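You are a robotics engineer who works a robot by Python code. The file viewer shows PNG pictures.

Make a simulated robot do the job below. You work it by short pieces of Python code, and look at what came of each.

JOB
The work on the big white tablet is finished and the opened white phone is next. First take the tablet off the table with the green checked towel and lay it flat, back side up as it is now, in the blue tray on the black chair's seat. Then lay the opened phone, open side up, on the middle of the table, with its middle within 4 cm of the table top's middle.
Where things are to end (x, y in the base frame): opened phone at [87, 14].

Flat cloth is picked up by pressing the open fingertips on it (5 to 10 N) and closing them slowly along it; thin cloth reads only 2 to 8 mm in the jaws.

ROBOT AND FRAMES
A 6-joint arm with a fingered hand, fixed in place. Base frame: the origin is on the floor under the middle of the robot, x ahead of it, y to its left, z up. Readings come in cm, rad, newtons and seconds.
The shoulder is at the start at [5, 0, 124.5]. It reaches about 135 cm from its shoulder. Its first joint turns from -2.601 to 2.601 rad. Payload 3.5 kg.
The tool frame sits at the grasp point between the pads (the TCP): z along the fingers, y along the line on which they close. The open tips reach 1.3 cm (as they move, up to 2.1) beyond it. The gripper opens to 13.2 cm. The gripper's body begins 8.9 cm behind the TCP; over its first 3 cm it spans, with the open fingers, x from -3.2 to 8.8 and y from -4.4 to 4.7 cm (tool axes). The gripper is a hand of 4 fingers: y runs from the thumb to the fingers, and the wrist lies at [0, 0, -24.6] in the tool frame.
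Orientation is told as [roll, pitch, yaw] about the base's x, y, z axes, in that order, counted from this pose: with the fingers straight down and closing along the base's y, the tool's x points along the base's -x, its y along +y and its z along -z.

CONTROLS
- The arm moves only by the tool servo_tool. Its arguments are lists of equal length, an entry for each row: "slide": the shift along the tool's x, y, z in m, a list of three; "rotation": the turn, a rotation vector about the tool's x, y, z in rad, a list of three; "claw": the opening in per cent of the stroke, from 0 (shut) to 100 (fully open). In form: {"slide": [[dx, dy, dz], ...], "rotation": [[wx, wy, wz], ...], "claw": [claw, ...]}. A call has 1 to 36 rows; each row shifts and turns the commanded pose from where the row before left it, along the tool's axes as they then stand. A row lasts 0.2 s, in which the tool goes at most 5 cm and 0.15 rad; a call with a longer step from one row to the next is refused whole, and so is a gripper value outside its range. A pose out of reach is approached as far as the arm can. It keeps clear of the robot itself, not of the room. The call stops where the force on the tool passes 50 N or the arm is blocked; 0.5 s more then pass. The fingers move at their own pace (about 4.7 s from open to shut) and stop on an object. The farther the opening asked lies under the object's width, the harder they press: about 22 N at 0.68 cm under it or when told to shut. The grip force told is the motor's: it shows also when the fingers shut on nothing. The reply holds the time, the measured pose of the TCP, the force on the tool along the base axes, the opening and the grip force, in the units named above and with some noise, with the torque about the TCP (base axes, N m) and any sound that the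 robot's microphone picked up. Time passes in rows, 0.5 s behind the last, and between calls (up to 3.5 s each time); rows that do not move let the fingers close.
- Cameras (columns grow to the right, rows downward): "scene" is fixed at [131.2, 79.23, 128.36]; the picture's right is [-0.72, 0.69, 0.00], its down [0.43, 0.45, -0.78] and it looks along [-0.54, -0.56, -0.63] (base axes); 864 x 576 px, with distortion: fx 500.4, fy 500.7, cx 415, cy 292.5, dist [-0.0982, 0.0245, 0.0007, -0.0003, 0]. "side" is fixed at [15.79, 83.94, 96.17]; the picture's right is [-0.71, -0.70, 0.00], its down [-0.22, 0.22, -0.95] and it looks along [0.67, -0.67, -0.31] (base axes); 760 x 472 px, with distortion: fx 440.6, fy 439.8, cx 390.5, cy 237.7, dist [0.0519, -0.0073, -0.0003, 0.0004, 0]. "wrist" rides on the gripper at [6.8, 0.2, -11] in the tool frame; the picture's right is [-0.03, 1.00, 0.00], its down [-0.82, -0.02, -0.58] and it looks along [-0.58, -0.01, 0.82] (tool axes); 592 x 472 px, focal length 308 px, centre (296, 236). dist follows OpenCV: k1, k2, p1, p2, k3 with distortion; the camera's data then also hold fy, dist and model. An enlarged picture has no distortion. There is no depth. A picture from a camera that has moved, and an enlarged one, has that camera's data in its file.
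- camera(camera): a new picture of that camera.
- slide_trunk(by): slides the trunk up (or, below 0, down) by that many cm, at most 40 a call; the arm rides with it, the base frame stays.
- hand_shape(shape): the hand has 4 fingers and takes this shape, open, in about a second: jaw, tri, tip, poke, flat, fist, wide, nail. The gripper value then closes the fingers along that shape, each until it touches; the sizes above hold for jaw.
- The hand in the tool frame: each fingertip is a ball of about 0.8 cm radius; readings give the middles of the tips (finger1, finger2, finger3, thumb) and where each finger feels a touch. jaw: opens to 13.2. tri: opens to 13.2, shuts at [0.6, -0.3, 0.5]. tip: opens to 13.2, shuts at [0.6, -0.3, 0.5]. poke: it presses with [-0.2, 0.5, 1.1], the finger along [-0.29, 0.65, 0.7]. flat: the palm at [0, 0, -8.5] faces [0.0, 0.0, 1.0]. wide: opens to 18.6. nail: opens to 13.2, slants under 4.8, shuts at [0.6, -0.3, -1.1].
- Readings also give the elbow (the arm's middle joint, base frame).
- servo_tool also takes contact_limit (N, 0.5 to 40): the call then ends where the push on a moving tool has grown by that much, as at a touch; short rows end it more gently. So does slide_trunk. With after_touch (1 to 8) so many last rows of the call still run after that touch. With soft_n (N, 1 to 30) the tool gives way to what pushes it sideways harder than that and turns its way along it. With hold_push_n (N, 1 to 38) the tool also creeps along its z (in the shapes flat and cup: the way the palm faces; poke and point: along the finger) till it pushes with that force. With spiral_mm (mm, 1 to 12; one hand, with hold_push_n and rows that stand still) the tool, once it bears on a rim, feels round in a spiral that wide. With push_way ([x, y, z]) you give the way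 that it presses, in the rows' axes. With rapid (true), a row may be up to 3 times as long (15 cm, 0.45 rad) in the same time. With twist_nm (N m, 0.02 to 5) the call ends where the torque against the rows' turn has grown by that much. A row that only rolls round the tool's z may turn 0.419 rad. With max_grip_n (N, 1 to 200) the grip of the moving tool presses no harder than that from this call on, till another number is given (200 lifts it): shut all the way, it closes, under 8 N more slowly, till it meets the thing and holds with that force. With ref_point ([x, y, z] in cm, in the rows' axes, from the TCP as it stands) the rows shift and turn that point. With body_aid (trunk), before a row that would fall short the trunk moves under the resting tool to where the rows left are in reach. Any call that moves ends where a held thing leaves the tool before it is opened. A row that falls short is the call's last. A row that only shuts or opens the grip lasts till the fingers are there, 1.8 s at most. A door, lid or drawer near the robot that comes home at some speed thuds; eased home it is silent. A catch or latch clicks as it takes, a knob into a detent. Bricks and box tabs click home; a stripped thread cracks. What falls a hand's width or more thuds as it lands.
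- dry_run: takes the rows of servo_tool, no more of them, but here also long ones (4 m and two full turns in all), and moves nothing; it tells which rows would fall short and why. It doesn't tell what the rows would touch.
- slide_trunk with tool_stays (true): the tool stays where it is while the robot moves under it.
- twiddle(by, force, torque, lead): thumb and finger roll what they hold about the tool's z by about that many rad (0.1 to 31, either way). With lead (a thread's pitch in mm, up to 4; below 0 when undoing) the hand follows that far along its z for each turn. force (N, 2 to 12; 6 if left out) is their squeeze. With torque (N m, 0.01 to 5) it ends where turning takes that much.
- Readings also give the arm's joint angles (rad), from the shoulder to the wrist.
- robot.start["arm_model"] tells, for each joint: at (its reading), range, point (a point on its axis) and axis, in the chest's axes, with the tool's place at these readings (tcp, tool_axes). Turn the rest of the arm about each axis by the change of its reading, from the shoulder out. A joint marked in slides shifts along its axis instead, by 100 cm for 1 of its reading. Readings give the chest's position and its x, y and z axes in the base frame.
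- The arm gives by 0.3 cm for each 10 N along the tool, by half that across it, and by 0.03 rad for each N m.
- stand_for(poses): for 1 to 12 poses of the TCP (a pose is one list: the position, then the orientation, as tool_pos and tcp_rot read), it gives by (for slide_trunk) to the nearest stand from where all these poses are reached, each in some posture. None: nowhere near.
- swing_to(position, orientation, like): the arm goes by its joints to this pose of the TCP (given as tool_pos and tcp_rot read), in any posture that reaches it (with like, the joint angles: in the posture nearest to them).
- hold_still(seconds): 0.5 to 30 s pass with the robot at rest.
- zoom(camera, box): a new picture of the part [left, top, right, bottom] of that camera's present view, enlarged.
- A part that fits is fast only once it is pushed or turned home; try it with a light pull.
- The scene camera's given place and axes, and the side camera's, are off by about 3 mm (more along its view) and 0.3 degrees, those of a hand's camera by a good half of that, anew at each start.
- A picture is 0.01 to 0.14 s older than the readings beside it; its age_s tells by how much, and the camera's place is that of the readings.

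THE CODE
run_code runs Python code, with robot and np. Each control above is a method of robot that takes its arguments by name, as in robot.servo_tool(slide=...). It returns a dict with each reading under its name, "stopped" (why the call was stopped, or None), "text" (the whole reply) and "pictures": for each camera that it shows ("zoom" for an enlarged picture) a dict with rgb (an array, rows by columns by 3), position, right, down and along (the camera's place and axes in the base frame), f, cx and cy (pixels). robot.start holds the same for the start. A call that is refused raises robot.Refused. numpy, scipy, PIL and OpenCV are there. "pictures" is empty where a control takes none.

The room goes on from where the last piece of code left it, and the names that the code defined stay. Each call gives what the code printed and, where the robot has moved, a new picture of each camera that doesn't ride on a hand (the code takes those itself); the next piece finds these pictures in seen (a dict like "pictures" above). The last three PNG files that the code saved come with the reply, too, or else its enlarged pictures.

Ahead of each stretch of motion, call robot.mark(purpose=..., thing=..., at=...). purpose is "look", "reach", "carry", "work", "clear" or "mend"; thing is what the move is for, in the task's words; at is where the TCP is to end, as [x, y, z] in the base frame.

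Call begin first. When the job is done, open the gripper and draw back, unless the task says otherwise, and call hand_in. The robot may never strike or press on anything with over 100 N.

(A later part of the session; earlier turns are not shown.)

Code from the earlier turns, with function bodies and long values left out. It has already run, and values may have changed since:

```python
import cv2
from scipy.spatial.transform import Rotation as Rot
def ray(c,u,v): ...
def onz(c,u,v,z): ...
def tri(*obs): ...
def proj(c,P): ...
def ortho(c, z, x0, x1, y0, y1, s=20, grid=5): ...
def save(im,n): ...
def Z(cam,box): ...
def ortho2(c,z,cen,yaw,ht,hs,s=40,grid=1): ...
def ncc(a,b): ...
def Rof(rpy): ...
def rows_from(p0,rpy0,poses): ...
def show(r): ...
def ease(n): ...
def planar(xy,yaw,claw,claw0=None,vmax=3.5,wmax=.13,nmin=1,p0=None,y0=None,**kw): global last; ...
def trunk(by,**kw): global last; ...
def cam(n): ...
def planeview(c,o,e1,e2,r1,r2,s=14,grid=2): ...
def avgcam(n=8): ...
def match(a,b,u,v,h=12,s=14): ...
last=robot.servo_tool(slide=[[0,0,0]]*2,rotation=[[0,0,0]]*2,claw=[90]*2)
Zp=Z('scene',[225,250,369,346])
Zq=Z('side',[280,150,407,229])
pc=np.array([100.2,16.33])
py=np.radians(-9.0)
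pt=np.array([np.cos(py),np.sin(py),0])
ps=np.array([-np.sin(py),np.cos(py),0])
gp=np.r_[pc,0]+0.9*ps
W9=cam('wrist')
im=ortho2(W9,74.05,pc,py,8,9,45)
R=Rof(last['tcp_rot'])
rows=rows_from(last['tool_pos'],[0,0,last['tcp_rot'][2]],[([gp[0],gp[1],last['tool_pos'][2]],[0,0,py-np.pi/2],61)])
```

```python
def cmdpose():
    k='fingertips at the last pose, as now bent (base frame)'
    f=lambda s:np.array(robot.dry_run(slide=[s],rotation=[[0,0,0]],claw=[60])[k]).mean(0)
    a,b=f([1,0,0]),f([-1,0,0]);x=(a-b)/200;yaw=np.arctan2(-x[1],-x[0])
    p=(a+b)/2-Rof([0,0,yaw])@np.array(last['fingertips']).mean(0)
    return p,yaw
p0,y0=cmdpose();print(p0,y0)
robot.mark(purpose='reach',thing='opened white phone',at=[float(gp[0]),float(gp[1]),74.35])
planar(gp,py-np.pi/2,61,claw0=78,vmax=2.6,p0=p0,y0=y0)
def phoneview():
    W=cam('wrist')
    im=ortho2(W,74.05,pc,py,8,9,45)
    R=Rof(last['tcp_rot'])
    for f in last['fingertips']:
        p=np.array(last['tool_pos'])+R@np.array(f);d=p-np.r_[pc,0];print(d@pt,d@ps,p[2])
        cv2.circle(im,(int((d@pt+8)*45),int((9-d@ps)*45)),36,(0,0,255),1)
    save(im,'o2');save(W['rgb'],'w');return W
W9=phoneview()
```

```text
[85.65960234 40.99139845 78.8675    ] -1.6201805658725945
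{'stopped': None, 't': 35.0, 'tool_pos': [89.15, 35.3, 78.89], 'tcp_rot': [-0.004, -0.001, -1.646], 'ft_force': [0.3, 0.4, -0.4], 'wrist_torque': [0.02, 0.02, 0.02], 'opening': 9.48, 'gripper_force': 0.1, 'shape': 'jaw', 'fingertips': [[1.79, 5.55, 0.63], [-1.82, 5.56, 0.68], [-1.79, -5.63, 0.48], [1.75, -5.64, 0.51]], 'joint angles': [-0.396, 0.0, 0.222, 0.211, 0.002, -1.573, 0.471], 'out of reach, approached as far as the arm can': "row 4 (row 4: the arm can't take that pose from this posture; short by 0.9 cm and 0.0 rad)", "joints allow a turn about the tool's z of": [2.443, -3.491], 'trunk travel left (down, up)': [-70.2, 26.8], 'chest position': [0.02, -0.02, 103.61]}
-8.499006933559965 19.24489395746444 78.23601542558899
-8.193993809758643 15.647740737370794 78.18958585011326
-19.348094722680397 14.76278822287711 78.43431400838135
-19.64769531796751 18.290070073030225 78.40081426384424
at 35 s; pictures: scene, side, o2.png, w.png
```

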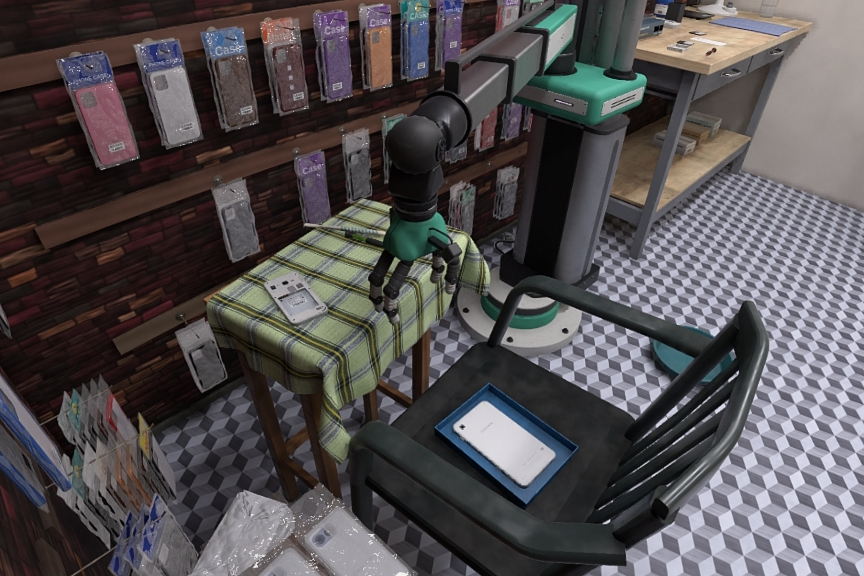

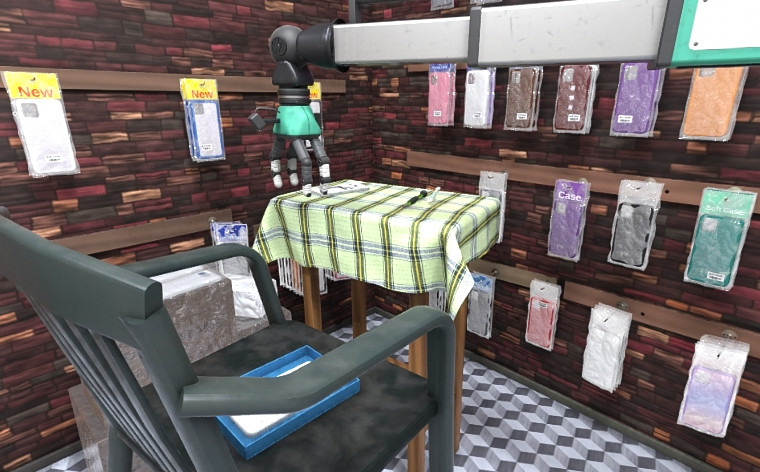

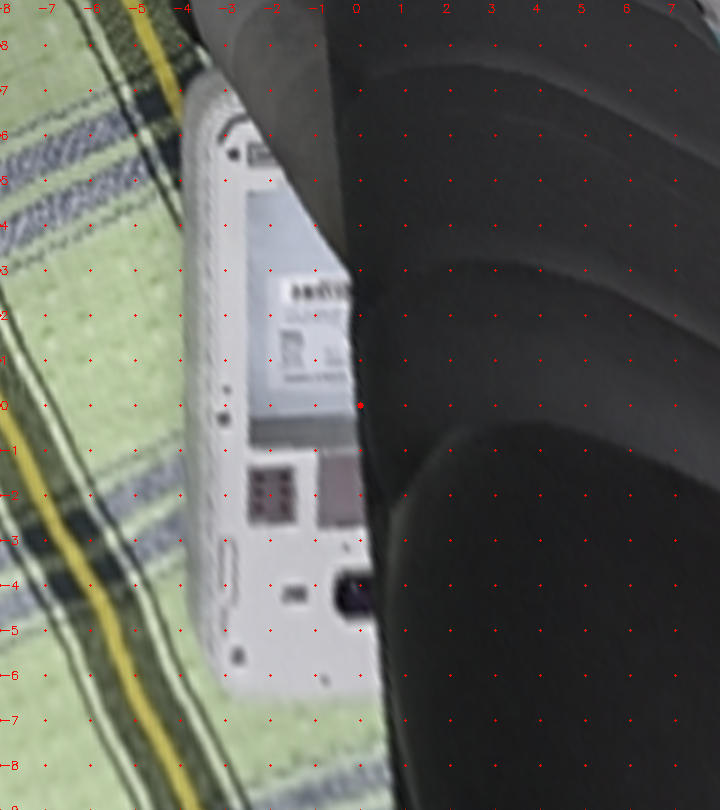

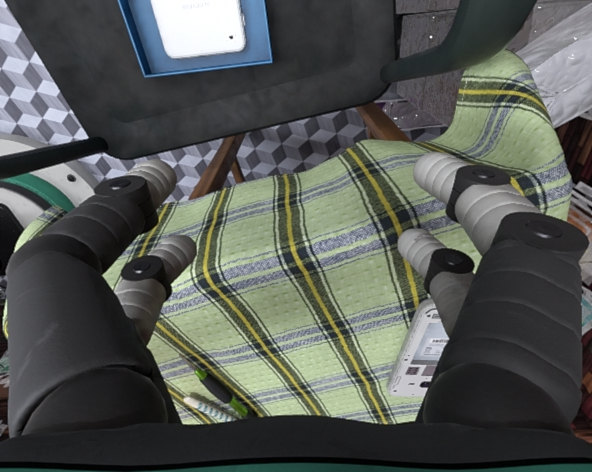

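```python
def ok(s,c=72): return robot.dry_run(slide=[s],rotation=[[0,0,0]],claw=[c])['text'].startswith('every')
def band(xy=(0,0),c=72):
    out=[]
    for sg in(1,-1):
        lo,hi=0,.012
        for _ in range(8):
            m=(lo+hi)/2
            if ok([xy[0],xy[1],sg*m],c):lo=m
            else:hi=m
        out.append(round(sg*lo*100,3))
    return out
print(band(),band(c=61),band(c=100),band((-.19,.1)),band((.19,-.1)),band((0,.15)),band((0,-.15)))
print(cmdpose())
```

```text
[0.352, -0.244] [0.352, -0.244] [0.352, -0.244] [0.281, -0.164] [0.211, -0.234] [0.352, -0.141] [0.323, -0.173]
(array([89.22870531, 35.25193512, 79.175     ]), np.float64(-1.6462451631532793))
at 35 s; pictures: scene, side
```

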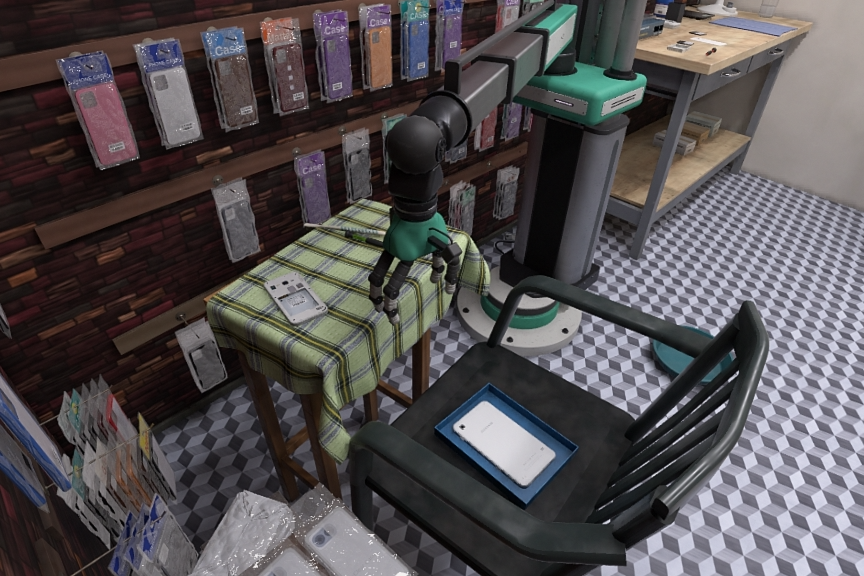

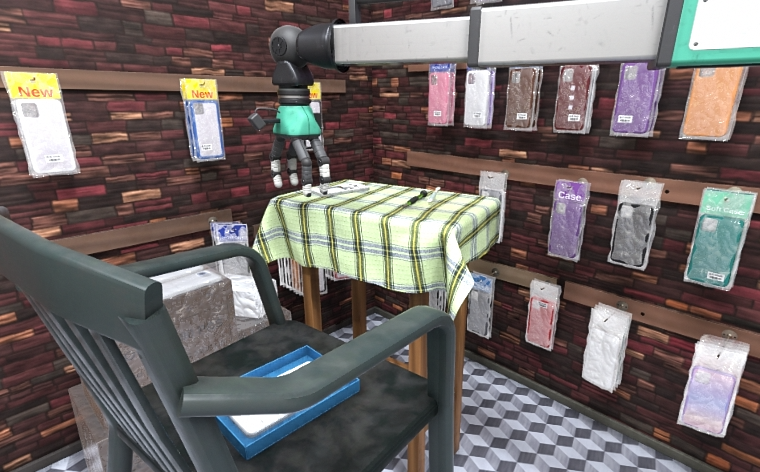

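```python
def joints(xy,yaw):
    a=np.arctan2(xy[1],xy[0]-5);r=np.hypot(xy[0]-5,xy[1]);e=(r-65.93)/200
    return [float(x) for x in(-a,0,.0965+e,.0829+e,0,-np.pi/2,-yaw-np.pi/2+a)]
print(joints(gp,py-np.pi/2))
robot.mark(purpose='reach',thing='opened white phone',at=[float(gp[0]),float(gp[1]),74.35])
last=robot.swing_to(position=[float(gp[0]),float(gp[1]),78.98],orientation=[0,0,float(py-np.pi/2)],like=joints(gp,py-np.pi/2));show(last)
W9=phoneview()
```

```text
[-0.17867783260019637, 0.0, 0.25126608202589507, 0.23766608202589504, 0.0, -1.5707963267948966, 0.33575746527968603]
{'stopped': None, 't': 36.4, 'tool_pos': [100.4, 17.13, 79.03], 'tcp_rot': [0.001, 0.0, -1.727], 'ft_force': [0.1, -0.1, -1.1], 'wrist_torque': [-0.02, 0.0, -0.02], 'opening': 9.67, 'gripper_force': 0.0, 'shape': 'jaw', 'fingertips': [[1.76, 5.52, 0.49], [-1.82, 5.56, 0.68], [-1.84, -5.65, 0.53], [1.86, -5.72, 0.47]], 'joint angles': [-0.178, 0.0, 0.25, 0.239, 0.0, -1.571, 0.333], 'trunk travel left (down, up)': [-70.2, 26.8], 'chest position': [0.01, -0.01, 103.61]}
5.591333529579047 2.5862726127384237 78.54552024407998
5.634659428645667 -0.9936908089964873 78.3555603390733
-5.5754631463429005 -1.0235104322596793 78.49435026594165
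-5.648764134094973 2.6764267785439024 78.55428023595331
at 36 s; pictures: scene, side, o2.png, w.png
```

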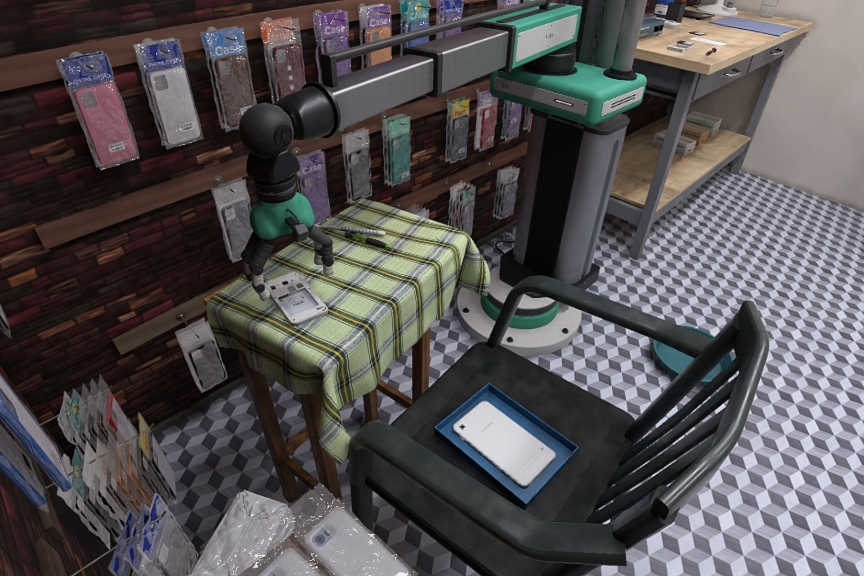

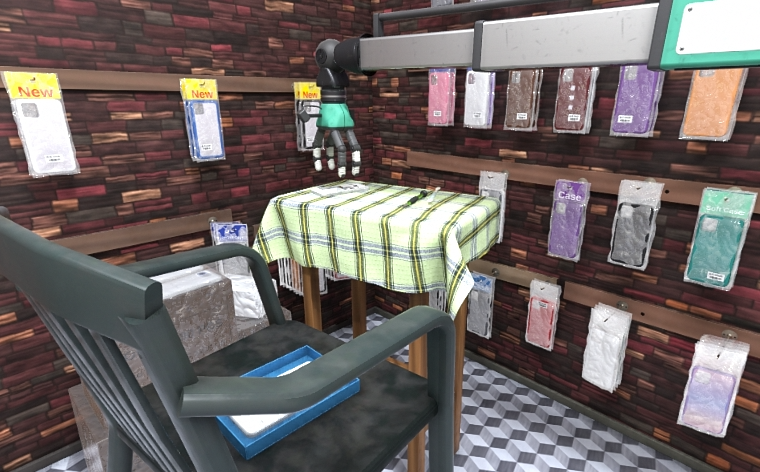

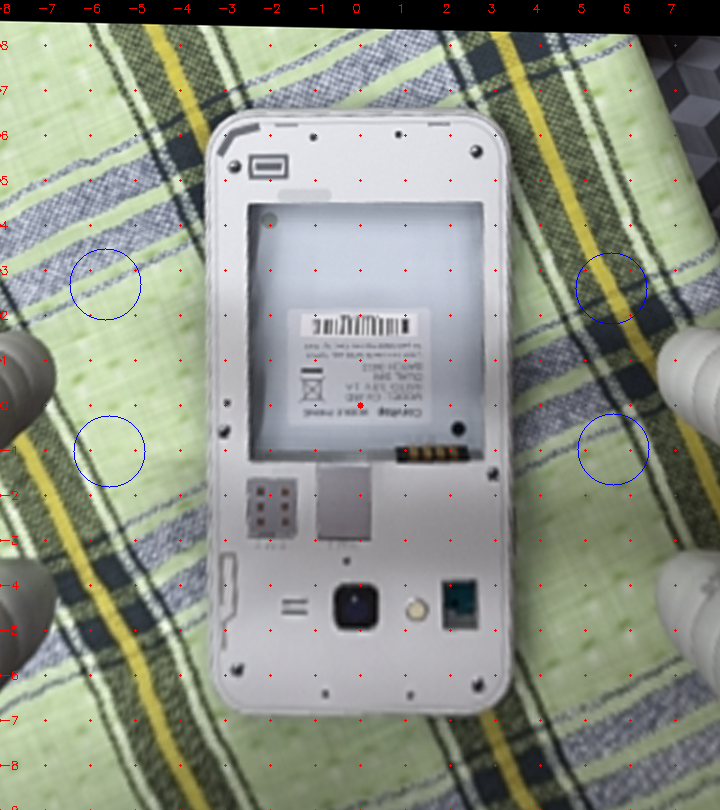

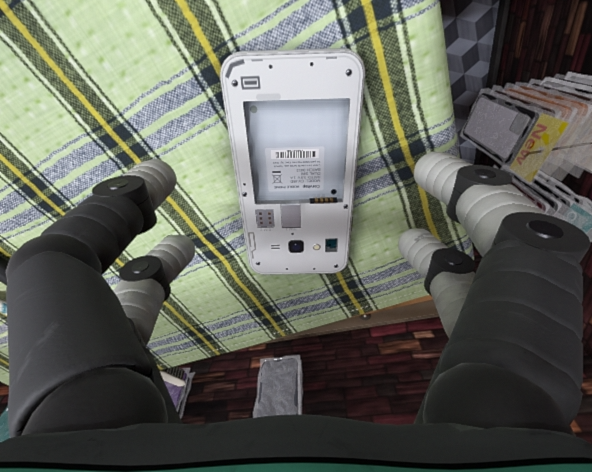

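```python
robot.mark(purpose='reach',thing='opened white phone',at=[float(gp[0]),float(gp[1]),74.35])
last=robot.servo_tool(slide=[[0,0,0]],rotation=[[0,0,0]],claw=[58]);show(last)
assert 7.3<last['opening']<8.2
r=trunk(-4.8,contact_limit=2.5)
assert last['tool_pos'][2]<74.6
last=robot.servo_tool(slide=[[0,0,0]]*3,rotation=[[0,0,0]]*3,claw=[35]*3,max_grip_n=15);show(last)
Wa=cam('wrist');save(cv2.resize(Wa['rgb'],None,fx=2,fy=2,interpolation=cv2.INTER_CUBIC),'w')
save(Z('side',[280,150,407,229])['rgb'],'z1');save(Z('scene',[225,240,369,336])['rgb'],'z2')
```

```text
{'stopped': None, 't': 37.9, 'tool_pos': [100.39, 17.16, 79.02], 'tcp_rot': [0.003, -0.002, -1.727], 'ft_force': [0.9, -0.4, -0.3], 'mean force': [0.2, -0.31, 0.12], 'wrist_torque': [-0.01, 0.0, 0.0], 'opening': 7.57, 'gripper_force': 0.2, 'shape': 'jaw', 'fingertips': [[1.82, 4.49, 0.47], [-1.76, 4.5, 0.49], [-1.77, -4.63, 0.49], [1.78, -4.68, 0.45]], 'joint angles': [-0.18, 0.0, 0.25, 0.239, -0.002, -1.571, 0.333], "joints allow a turn about the tool's z of": [2.618, -3.316], 'trunk travel left (down, up)': [-70.2, 26.8], 'chest position': [0.01, -0.01, 103.61]}
{'stopped': 'the force on the tool changed by as much as was asked; the commanded pose is now the measured one', 't': 41.5, 'tool_pos': [100.2, 17.26, 74.44], 'tcp_rot': [0.003, -0.002, -1.727], 'ft_force': [-1.0, -0.1, 2.6], 'wrist_torque': [0.0, -0.03, 0.01], 'opening': 7.63, 'gripper_force': 0.0, 'shape': 'jaw', 'fingertips': [[1.82, 4.61, 0.45], [-1.77, 4.61, 0.49], [-1.77, -4.63, 0.49], [1.78, -4.68, 0.45]], 'joint angles': [-0.18, 0.0, 0.25, 0.239, -0.002, -1.569, 0.333], 'trunk travel left (down, up)': [-65.6, 31.4], 'chest position': [0.05, 0.06, 99.06]}
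{'stopped': None, 't': 42.6, 'tool_pos': [100.18, 17.24, 74.49], 'tcp_rot': [0.003, -0.002, -1.727], 'ft_force': [0.1, 1.4, 5.8], 'mean force': [0.28, 0.34, 3.17], 'wrist_torque': [-0.07, -0.02, 0.0], 'opening': 6.18, 'gripper_force': 15.0, 'shape': 'jaw', 'fingertips': [[1.79, 4.02, 0.47], [-1.77, 4.0, 0.48], [-1.74, -3.83, 0.42], [1.83, -3.96, 0.45]], 'touch': [[1.77, 3.53, 0.69], [-1.86, 3.45, 0.67], [-1.77, -3.42, 0.59], [1.72, -3.41, 0.53]], 'joint angles': [-0.18, 0.0, 0.25, 0.239, -0.003, -1.569, 0.333], "joints allow a turn about the tool's z of": [2.618, -3.316], 'trunk travel left (down, up)': [-65.6, 31.4], 'chest position': [0.01, 0.05, 99.07]}
at 43 s; pictures: scene, side, w.png, z1.png, z2.png
```

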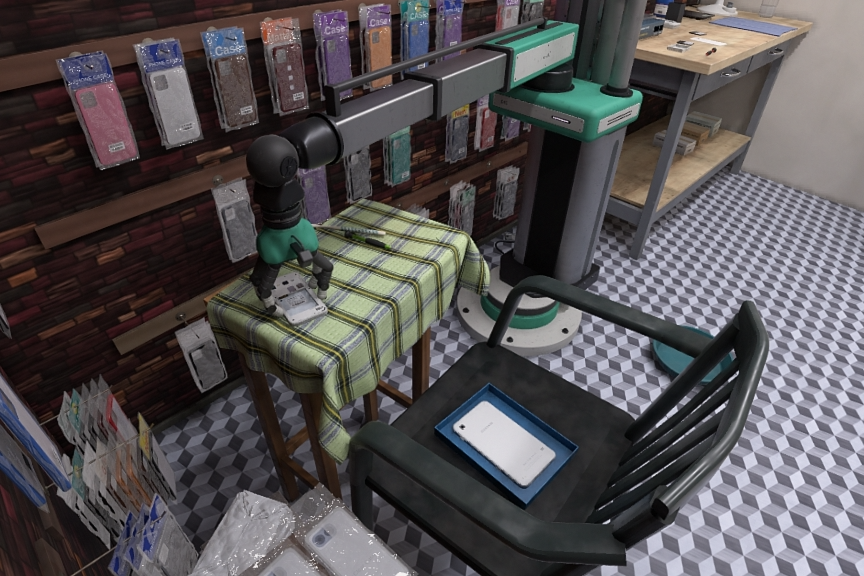

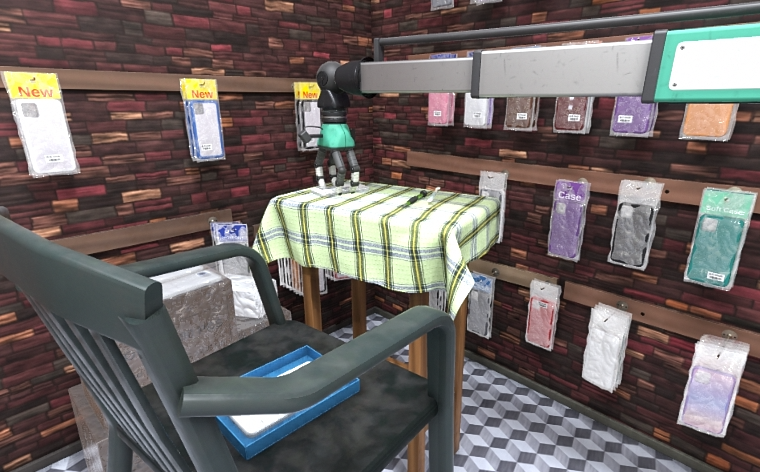

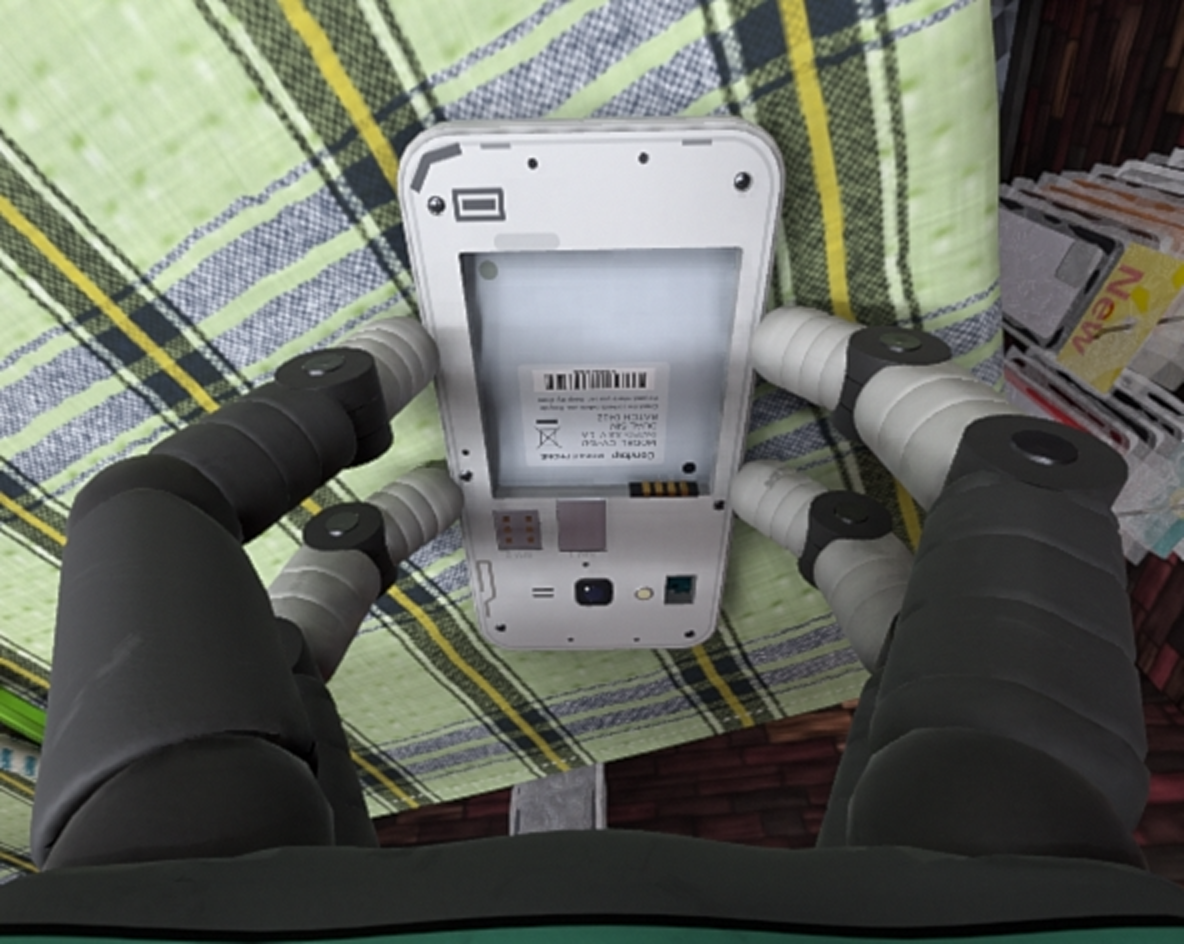

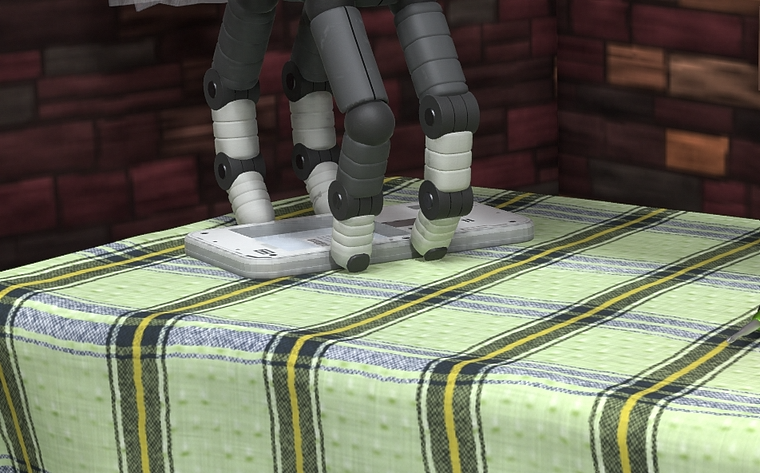

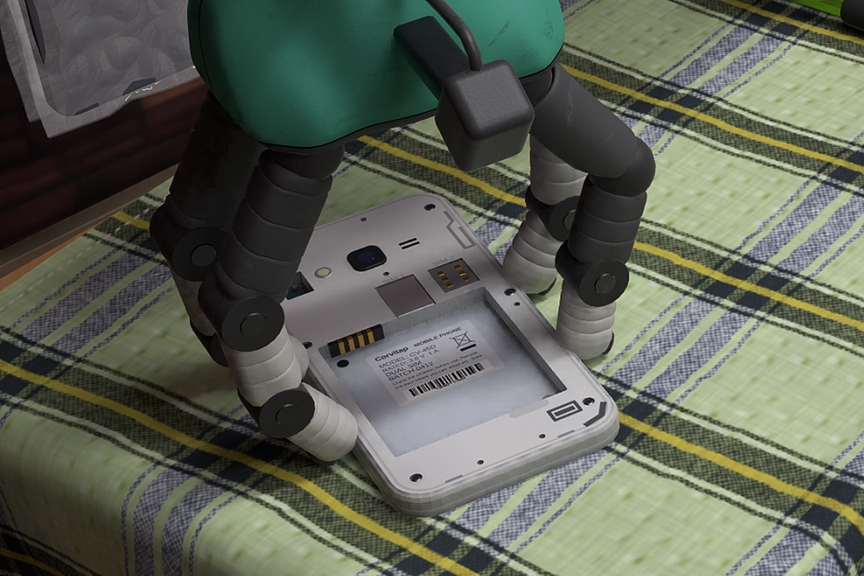

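```python
yf=np.radians(11.5);gf=np.array([87.1,14.0])+1.0*np.array([-np.sin(yf),np.cos(yf)])
robot.mark(purpose='carry',thing='opened white phone',at=[float(gf[0]),float(gf[1]),74.45])
r=trunk(3.0)
Wb=cam('wrist');m=match(Wa,Wb,297,296,12);m2=match(Wa,Wb,238,101,14);print(m,m2)
if abs(m[1])<=3 and abs(m2[0])<=2 and m[2]>.8 and all(t is not None for t in last.get('touch',[None])) and last['ft_force'][2]>-3:
    last=robot.swing_to(position=[float(gf[0]),float(gf[1]),99.06+3-24.63],orientation=[0,0,float(yf-np.pi/2)],like=joints(gf,yf-np.pi/2));show(last)
Wb=cam('wrist');print(match(Wa,Wb,297,296,12))
save(cv2.resize(Wb['rgb'],None,fx=2,fy=2,interpolation=cv2.INTER_CUBIC),'w')
save(Z('side',[300,140,460,239])['rgb'],'z1')
```

```text
{'stopped': None, 't': 44.1, 'tool_pos': [100.37, 17.14, 77.58], 'tcp_rot': [0.001, -0.002, -1.727], 'ft_force': [-0.5, -0.1, -1.3], 'wrist_torque': [-0.02, 0.01, 0.0], 'opening': 5.12, 'gripper_force': 14.7, 'shape': 'jaw', 'fingertips': [[1.79, 3.35, 0.4], [-1.85, 3.28, 0.53], [-1.79, -3.47, 0.47], [1.94, -3.11, 0.41]], 'touch': [[2.09, 3.3, 1.33], [-1.75, 3.35, 1.29], [-1.71, -3.53, 1.4], [1.91, -3.55, 1.32]], 'joint angles': [-0.178, 0.0, 0.25, 0.239, -0.002, -1.571, 0.333], 'trunk travel left (down, up)': [-68.6, 28.4], 'chest position': [0.04, -0.05, 102.23]}
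(-3, -8, 0.9733179211616516) (-3, -4, 0.9533767104148865)
(-3, -8, 0.9759072661399841)
at 44 s; pictures: scene, side, w.png, z1.png
```

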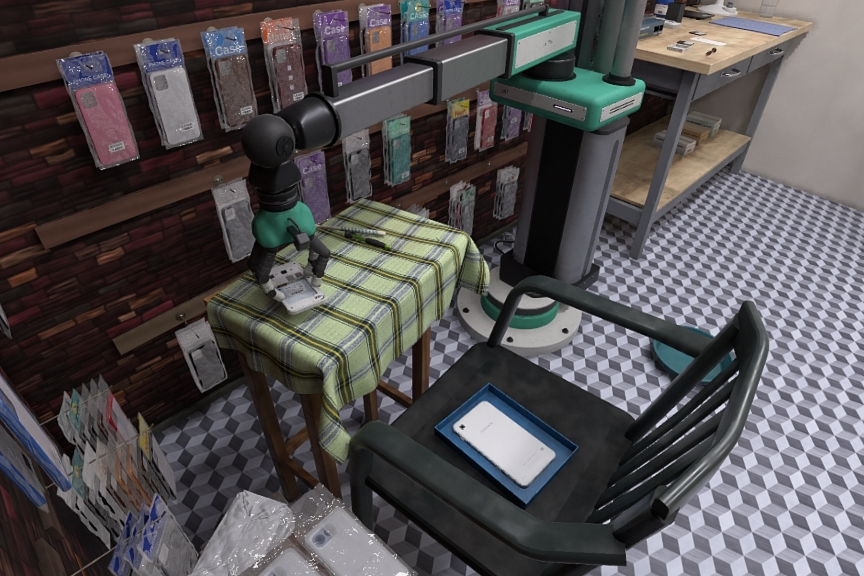

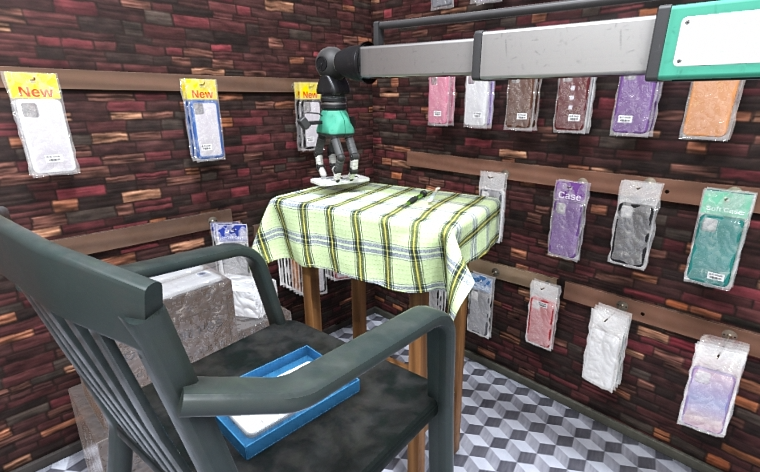

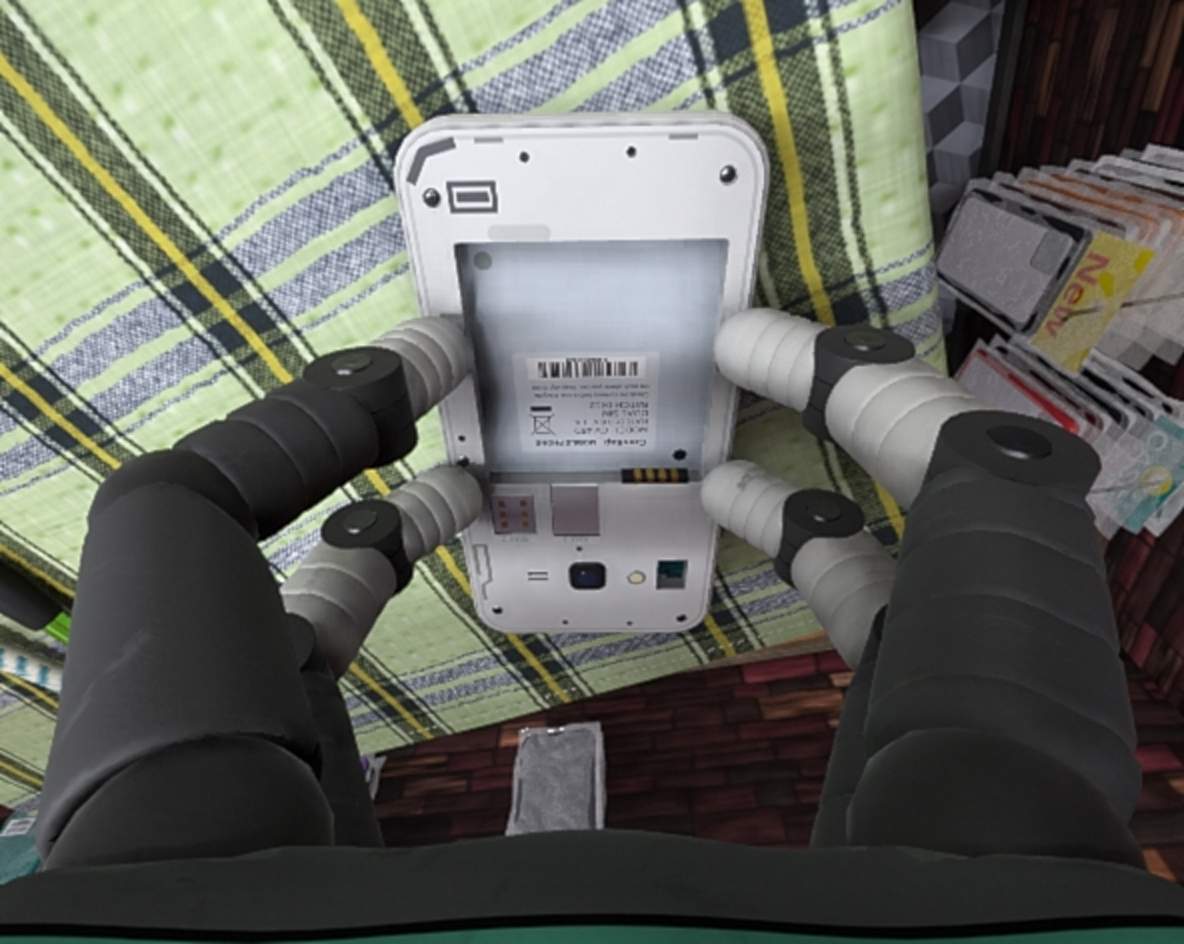

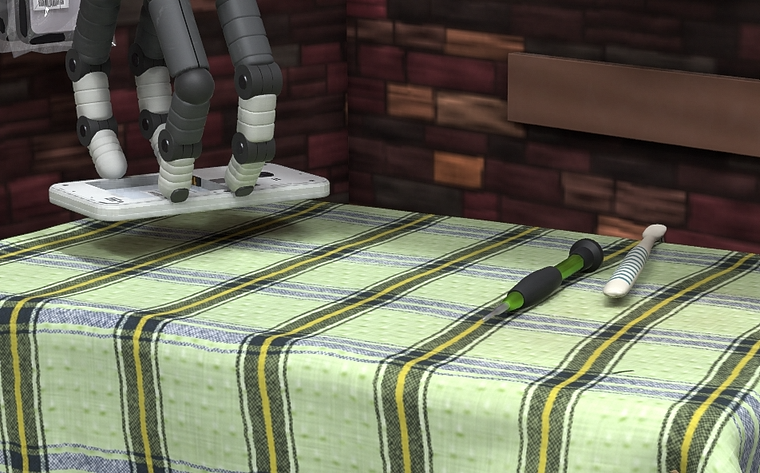

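```python
r=robot.camera(camera='wrist');print(r['text']);Wc=r['pictures']['wrist']
save(cv2.resize(Wc['rgb'],None,fx=2,fy=2,interpolation=cv2.INTER_CUBIC),'w')
save(Z('side',[300,140,460,239])['rgb'],'z1')
save(ortho2(Wc,74.05,pc,py,8,9,45),'o2')
```

```text
taken
at 44 s; pictures: w.png, z1.png, o2.png
```

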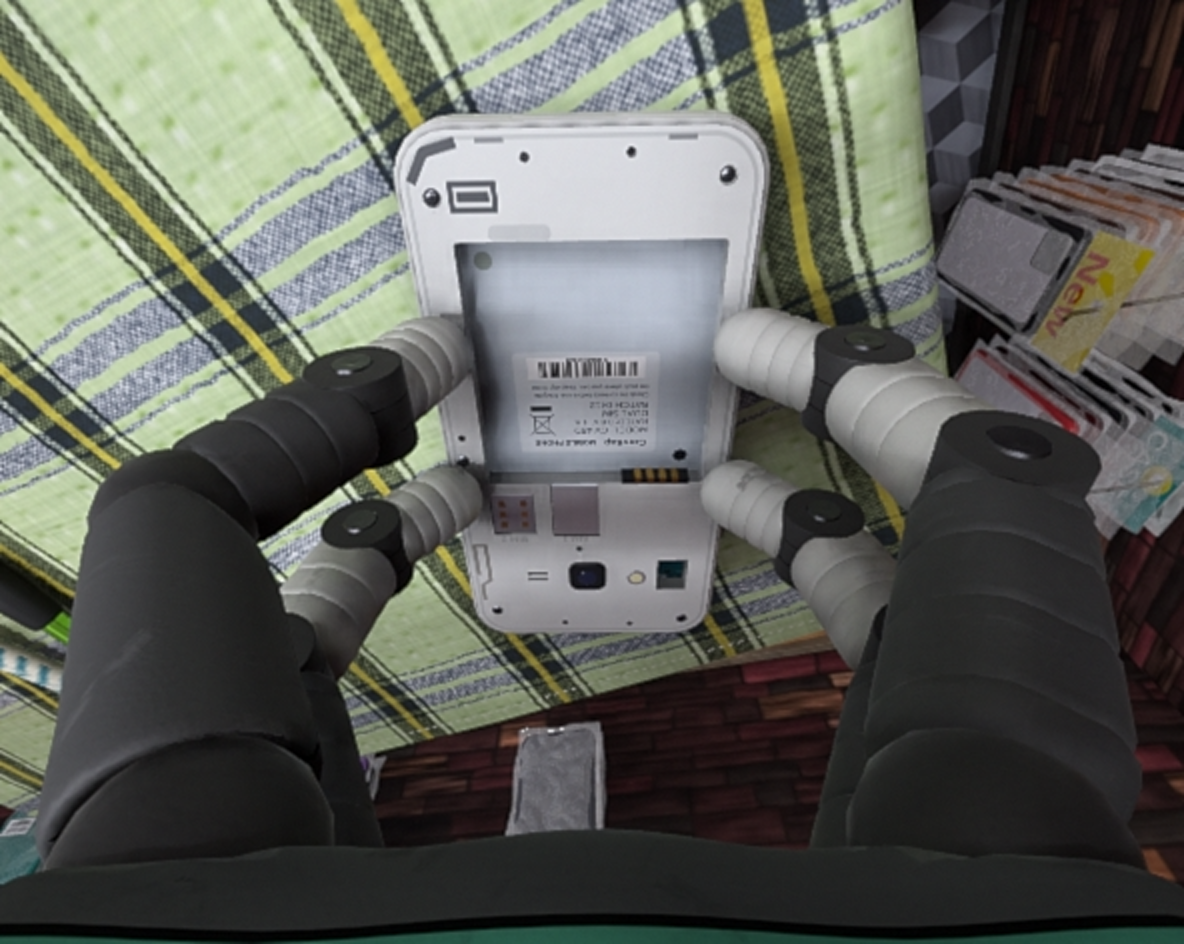

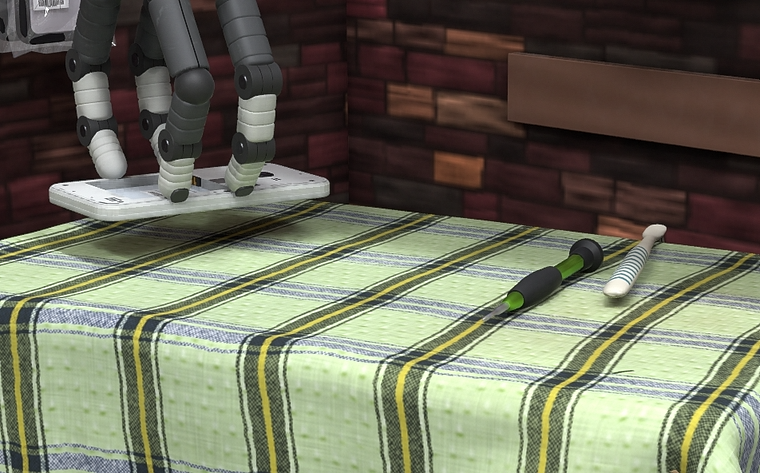

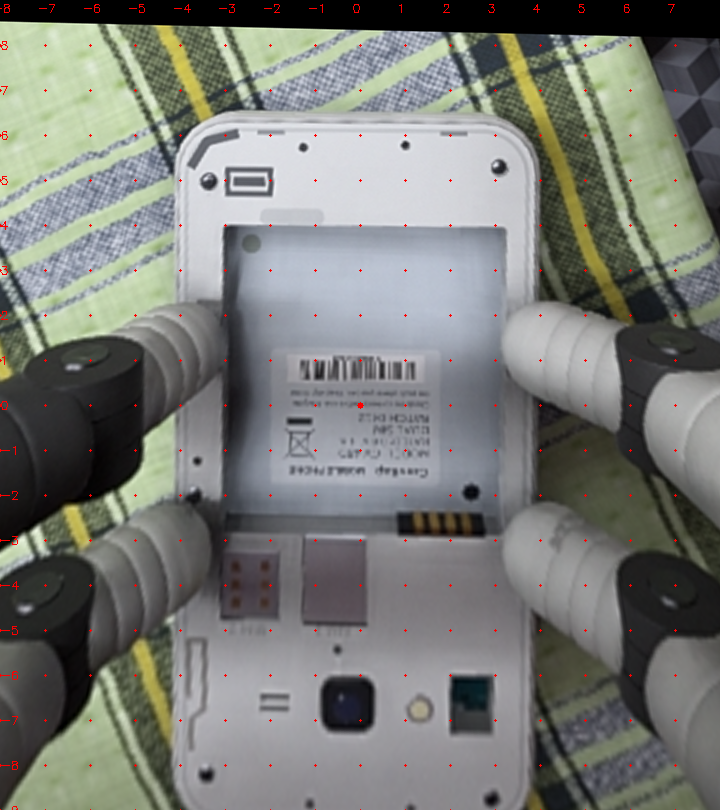

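```python
Zs=Z('side',[295,145,385,201]);Zt=Z('scene',[245,250,345,317])
save(cv2.resize(Zs['rgb'],None,fx=1.8,fy=1.8,interpolation=cv2.INTER_CUBIC),'z1');save(cv2.resize(Zt['rgb'],None,fx=1.5,fy=1.5,interpolation=cv2.INTER_CUBIC),'z2')
pa=np.array([[436,204],[742,181],[532,163],[643,158],[500,628],[689,634],[467,476],[594,591]])/2-.25
pb=np.array([[431,197],[728,174],[524,157],[631,152],[497,610],[681,618],[464,462],[587,576]])/2-.25
P=np.array([onz(Wa,*u,74.08) for u in pa]);c0=P.mean(0)
from scipy.optimize import least_squares
s=least_squares(lambda x:(proj(Wc,Rot.from_rotvec(x[3:]).apply(P-c0)+c0+x[:3])-pb).ravel(),[0,0,2,0,0,0])
print(s.x.round(3),s.fun.std());print((Rot.from_rotvec(s.x[3:]).apply(P-c0)+c0+s.x[:3]-P)[:,2].round(2))
```

```text
[-5.300e-02  9.900e-02  2.504e+00  1.400e-02 -1.300e-02  2.000e-03] 0.22282373901701605
[2.55 2.61 2.58 2.6  2.38 2.42 2.46 2.43]
at 44 s; pictures: z1.png, z2.png
```

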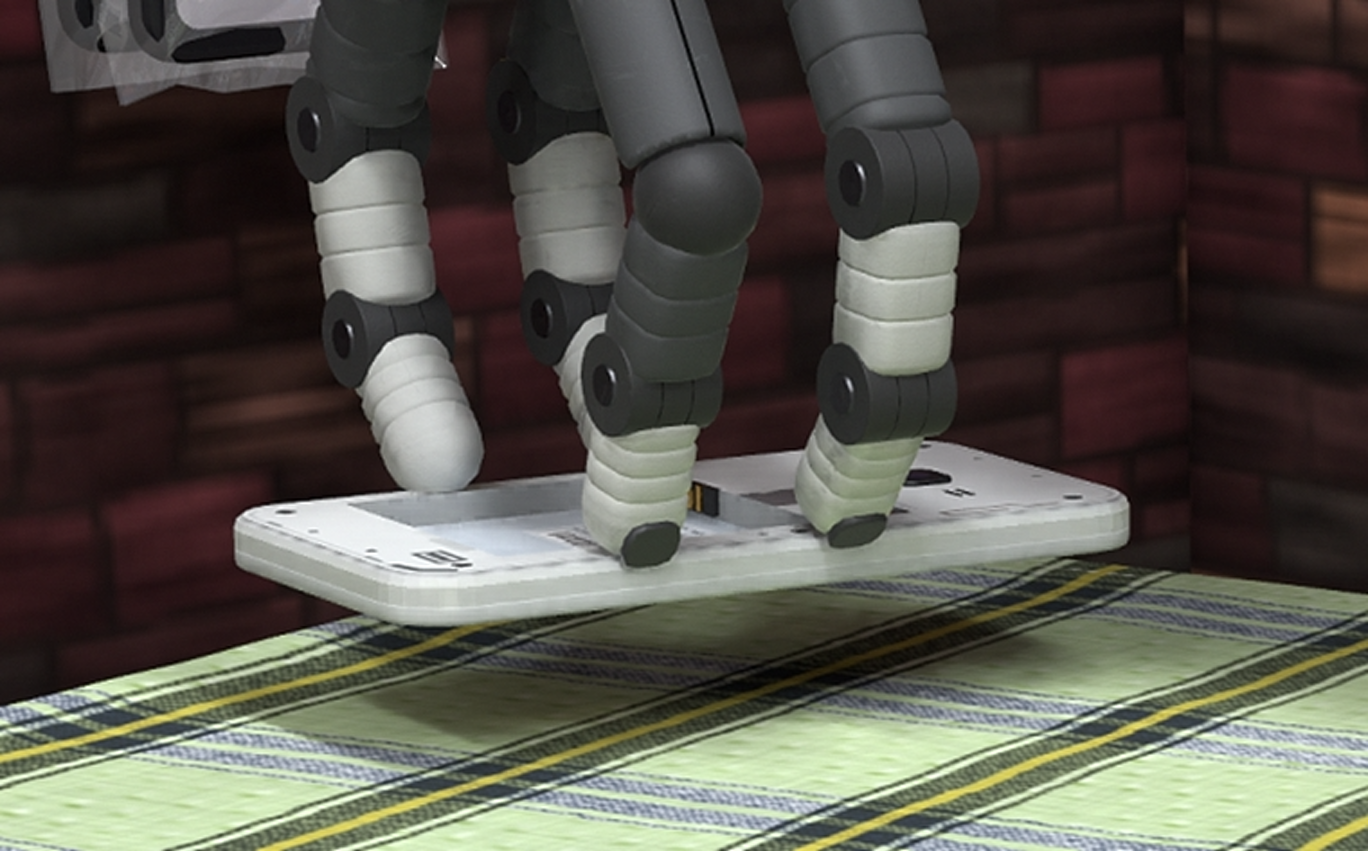

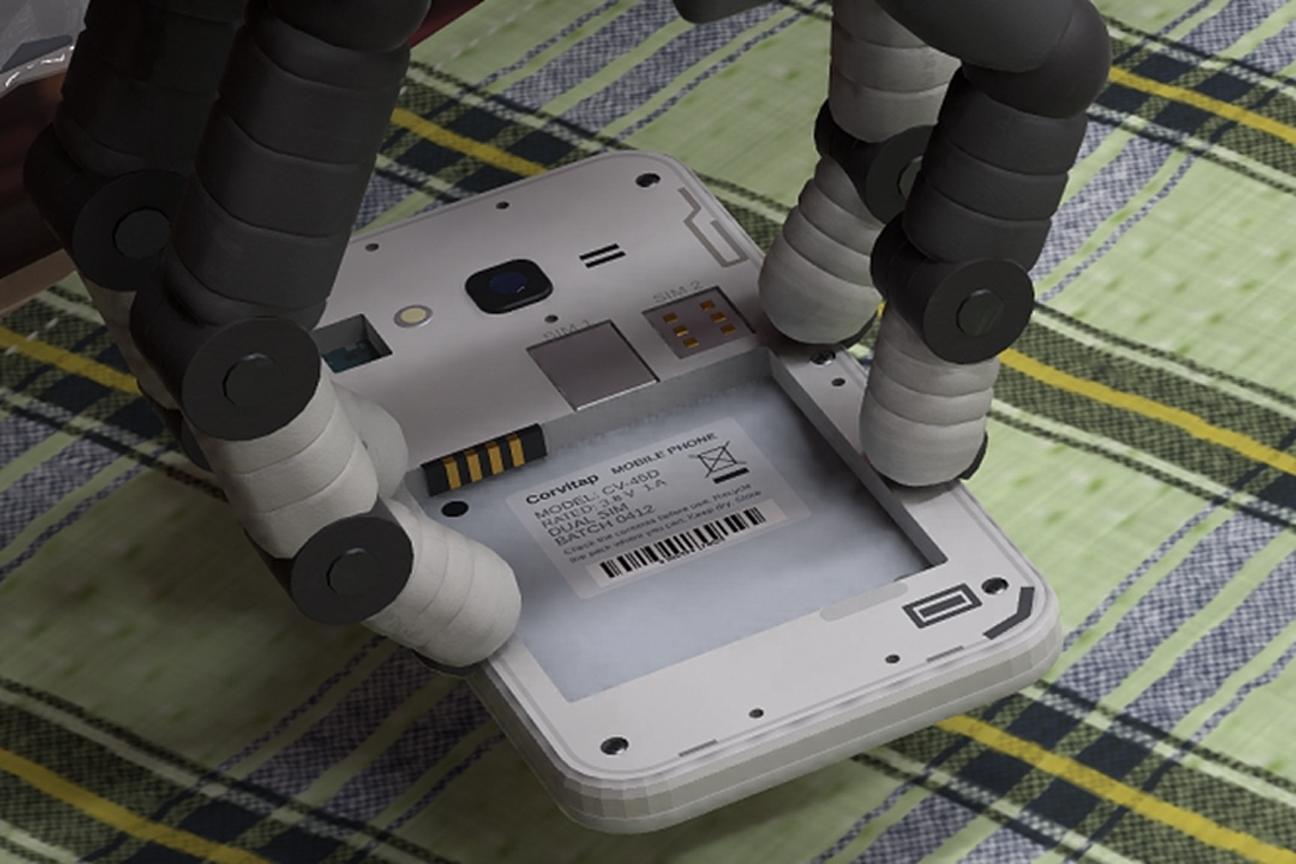

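```python
robot.mark(purpose='mend',thing='opened white phone',at=[100.35,17.15,75.65])
r=trunk(-1.9,contact_limit=5)
Wd=cam('wrist');print(match(Wc,Wd,294,288,12),match(Wc,Wd,236,98,14))
save(Wd['rgb'],'w');save(Z('side',[300,140,460,239])['rgb'],'z1')
print(band(c=35),band((0,-.13),c=35),cmdpose())
```

```text
{'stopped': None, 't': 45.8, 'tool_pos': [100.36, 17.17, 75.59], 'tcp_rot': [0.001, -0.002, -1.727], 'ft_force': [-0.5, -0.4, -0.4], 'wrist_torque': [-0.01, -0.02, 0.01], 'opening': 5.16, 'gripper_force': 15.3, 'shape': 'jaw', 'fingertips': [[1.79, 3.35, 0.4], [-1.85, 3.28, 0.53], [-1.79, -3.47, 0.47], [1.94, -3.11, 0.41]], 'touch': [[1.91, 3.28, 1.32], [-1.73, 3.28, 1.33], [-1.83, -3.65, 1.43], [1.72, -3.48, 1.28]], 'joint angles': [-0.178, 0.0, 0.25, 0.239, -0.002, -1.571, 0.333], 'trunk travel left (down, up)': [-66.7, 30.3], 'chest position': [0.09, -0.06, 100.32]}
(0, 0, 0.993849515914917) (0, 0, 0.9850043058395386)
[0.314, -0.281] [0.22, -0.272] (array([100.30917386,  17.20470139,  75.5025    ]), np.float64(-1.7259165693434317))
at 46 s; pictures: scene, side, w.png, z1.png
```

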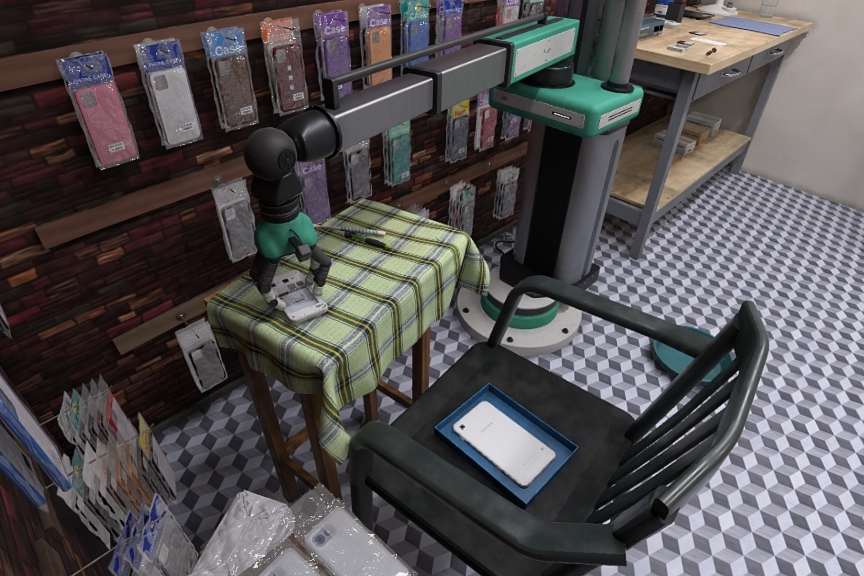

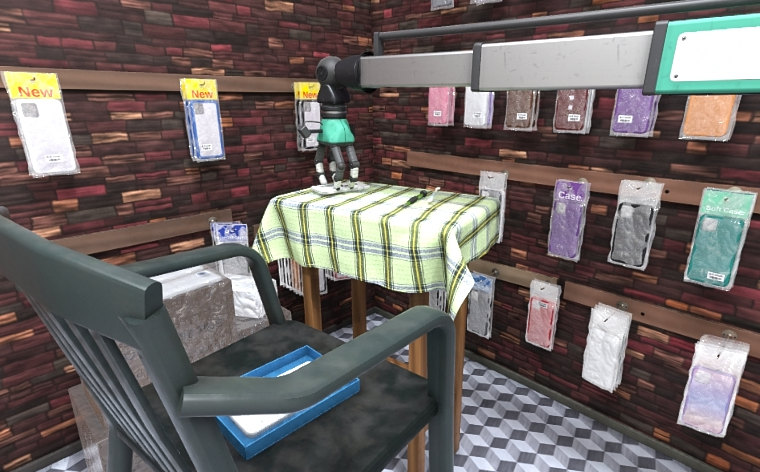

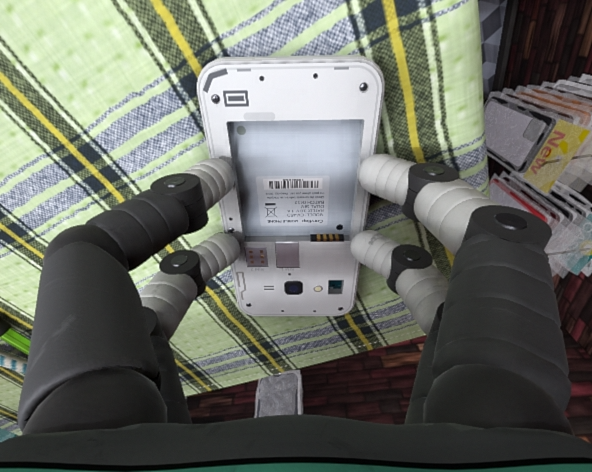

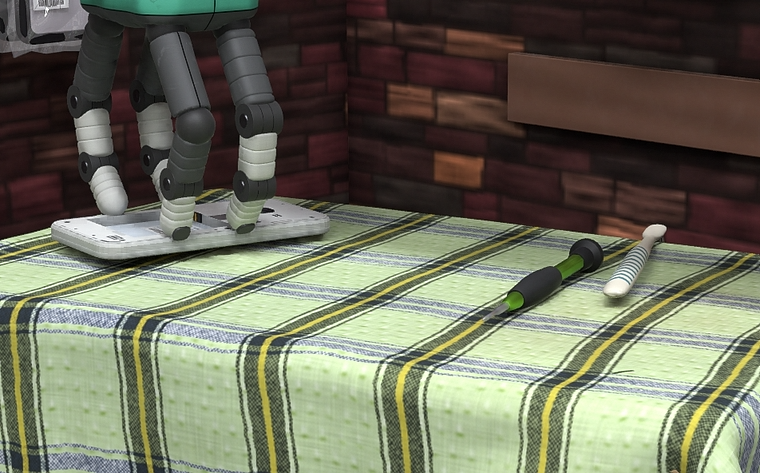

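```python
robot.mark(purpose='carry',thing='opened white phone',at=[float(gf[0]),float(gf[1]),75.0])
p0,y0=cmdpose()
planar(gf,yf-np.pi/2,35,vmax=1.3,p0=p0,y0=y0)
We=cam('wrist');m=match(Wc,We,294,288,12);print(m)
if np.linalg.norm(np.array(last['tool_pos'][:2])-gf)<1 and abs(m[1])<=2 and m[2]>.8:
    trunk(-0.8,contact_limit=2.5)
We=cam('wrist');print(match(Wc,We,294,288,12))
save(We['rgb'],'w');save(Z('side',[300,140,460,239])['rgb'],'z1')
```

```text
{'stopped': None, 't': 48.9, 'tool_pos': [86.96, 14.94, 75.53], 'tcp_rot': [-0.001, -0.004, -1.367], 'ft_force': [0.6, -0.4, -0.7], 'wrist_torque': [0.05, 0.01, -0.01], 'opening': 5.17, 'gripper_force': 15.2, 'shape': 'jaw', 'fingertips': [[1.79, 3.35, 0.4], [-1.85, 3.28, 0.53], [-1.78, -3.62, 0.5], [1.94, -3.11, 0.41]], 'touch': [[1.98, 3.18, 1.34], [-1.71, 3.31, 1.26], [-1.89, -3.57, 1.37], [1.73, -3.49, 1.22]], 'joint angles': [-0.182, 0.0, 0.182, 0.171, -0.005, -1.569, -0.021], "joints allow a turn about the tool's z of": [2.967, -2.967], 'trunk travel left (down, up)': [-66.7, 30.3], 'chest position': [0.08, -0.06, 100.33]}
(0, 0, 0.9847347736358643)
{'stopped': 'the force on the tool changed by as much as was asked; the commanded pose is now the measured one', 't': 50.1, 'tool_pos': [86.99, 14.8, 75.18], 'tcp_rot': [0.001, -0.008, -1.368], 'ft_force': [1.1, 0.1, -0.8], 'wrist_torque': [0.01, 0.02, 0.02], 'opening': 5.17, 'gripper_force': 14.7, 'shape': 'jaw', 'fingertips': [[1.79, 3.4, 0.52], [-1.85, 3.28, 0.53], [-1.82, -3.48, 0.48], [1.94, -3.11, 0.41]], 'touch': [[1.99, 3.42, 1.29], [-1.74, 3.33, 1.34], [-1.88, -3.44, 1.27], [1.7, -3.53, 1.33]], 'joint angles': [-0.182, 0.0, 0.182, 0.171, -0.007, -1.571, -0.023], 'trunk travel left (down, up)': [-66.2, 30.8], 'chest position': [-0.1, -0.02, 99.84]}
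(1, 0, 0.9829645156860352)
at 50 s; pictures: scene, side, w.png, z1.png
```

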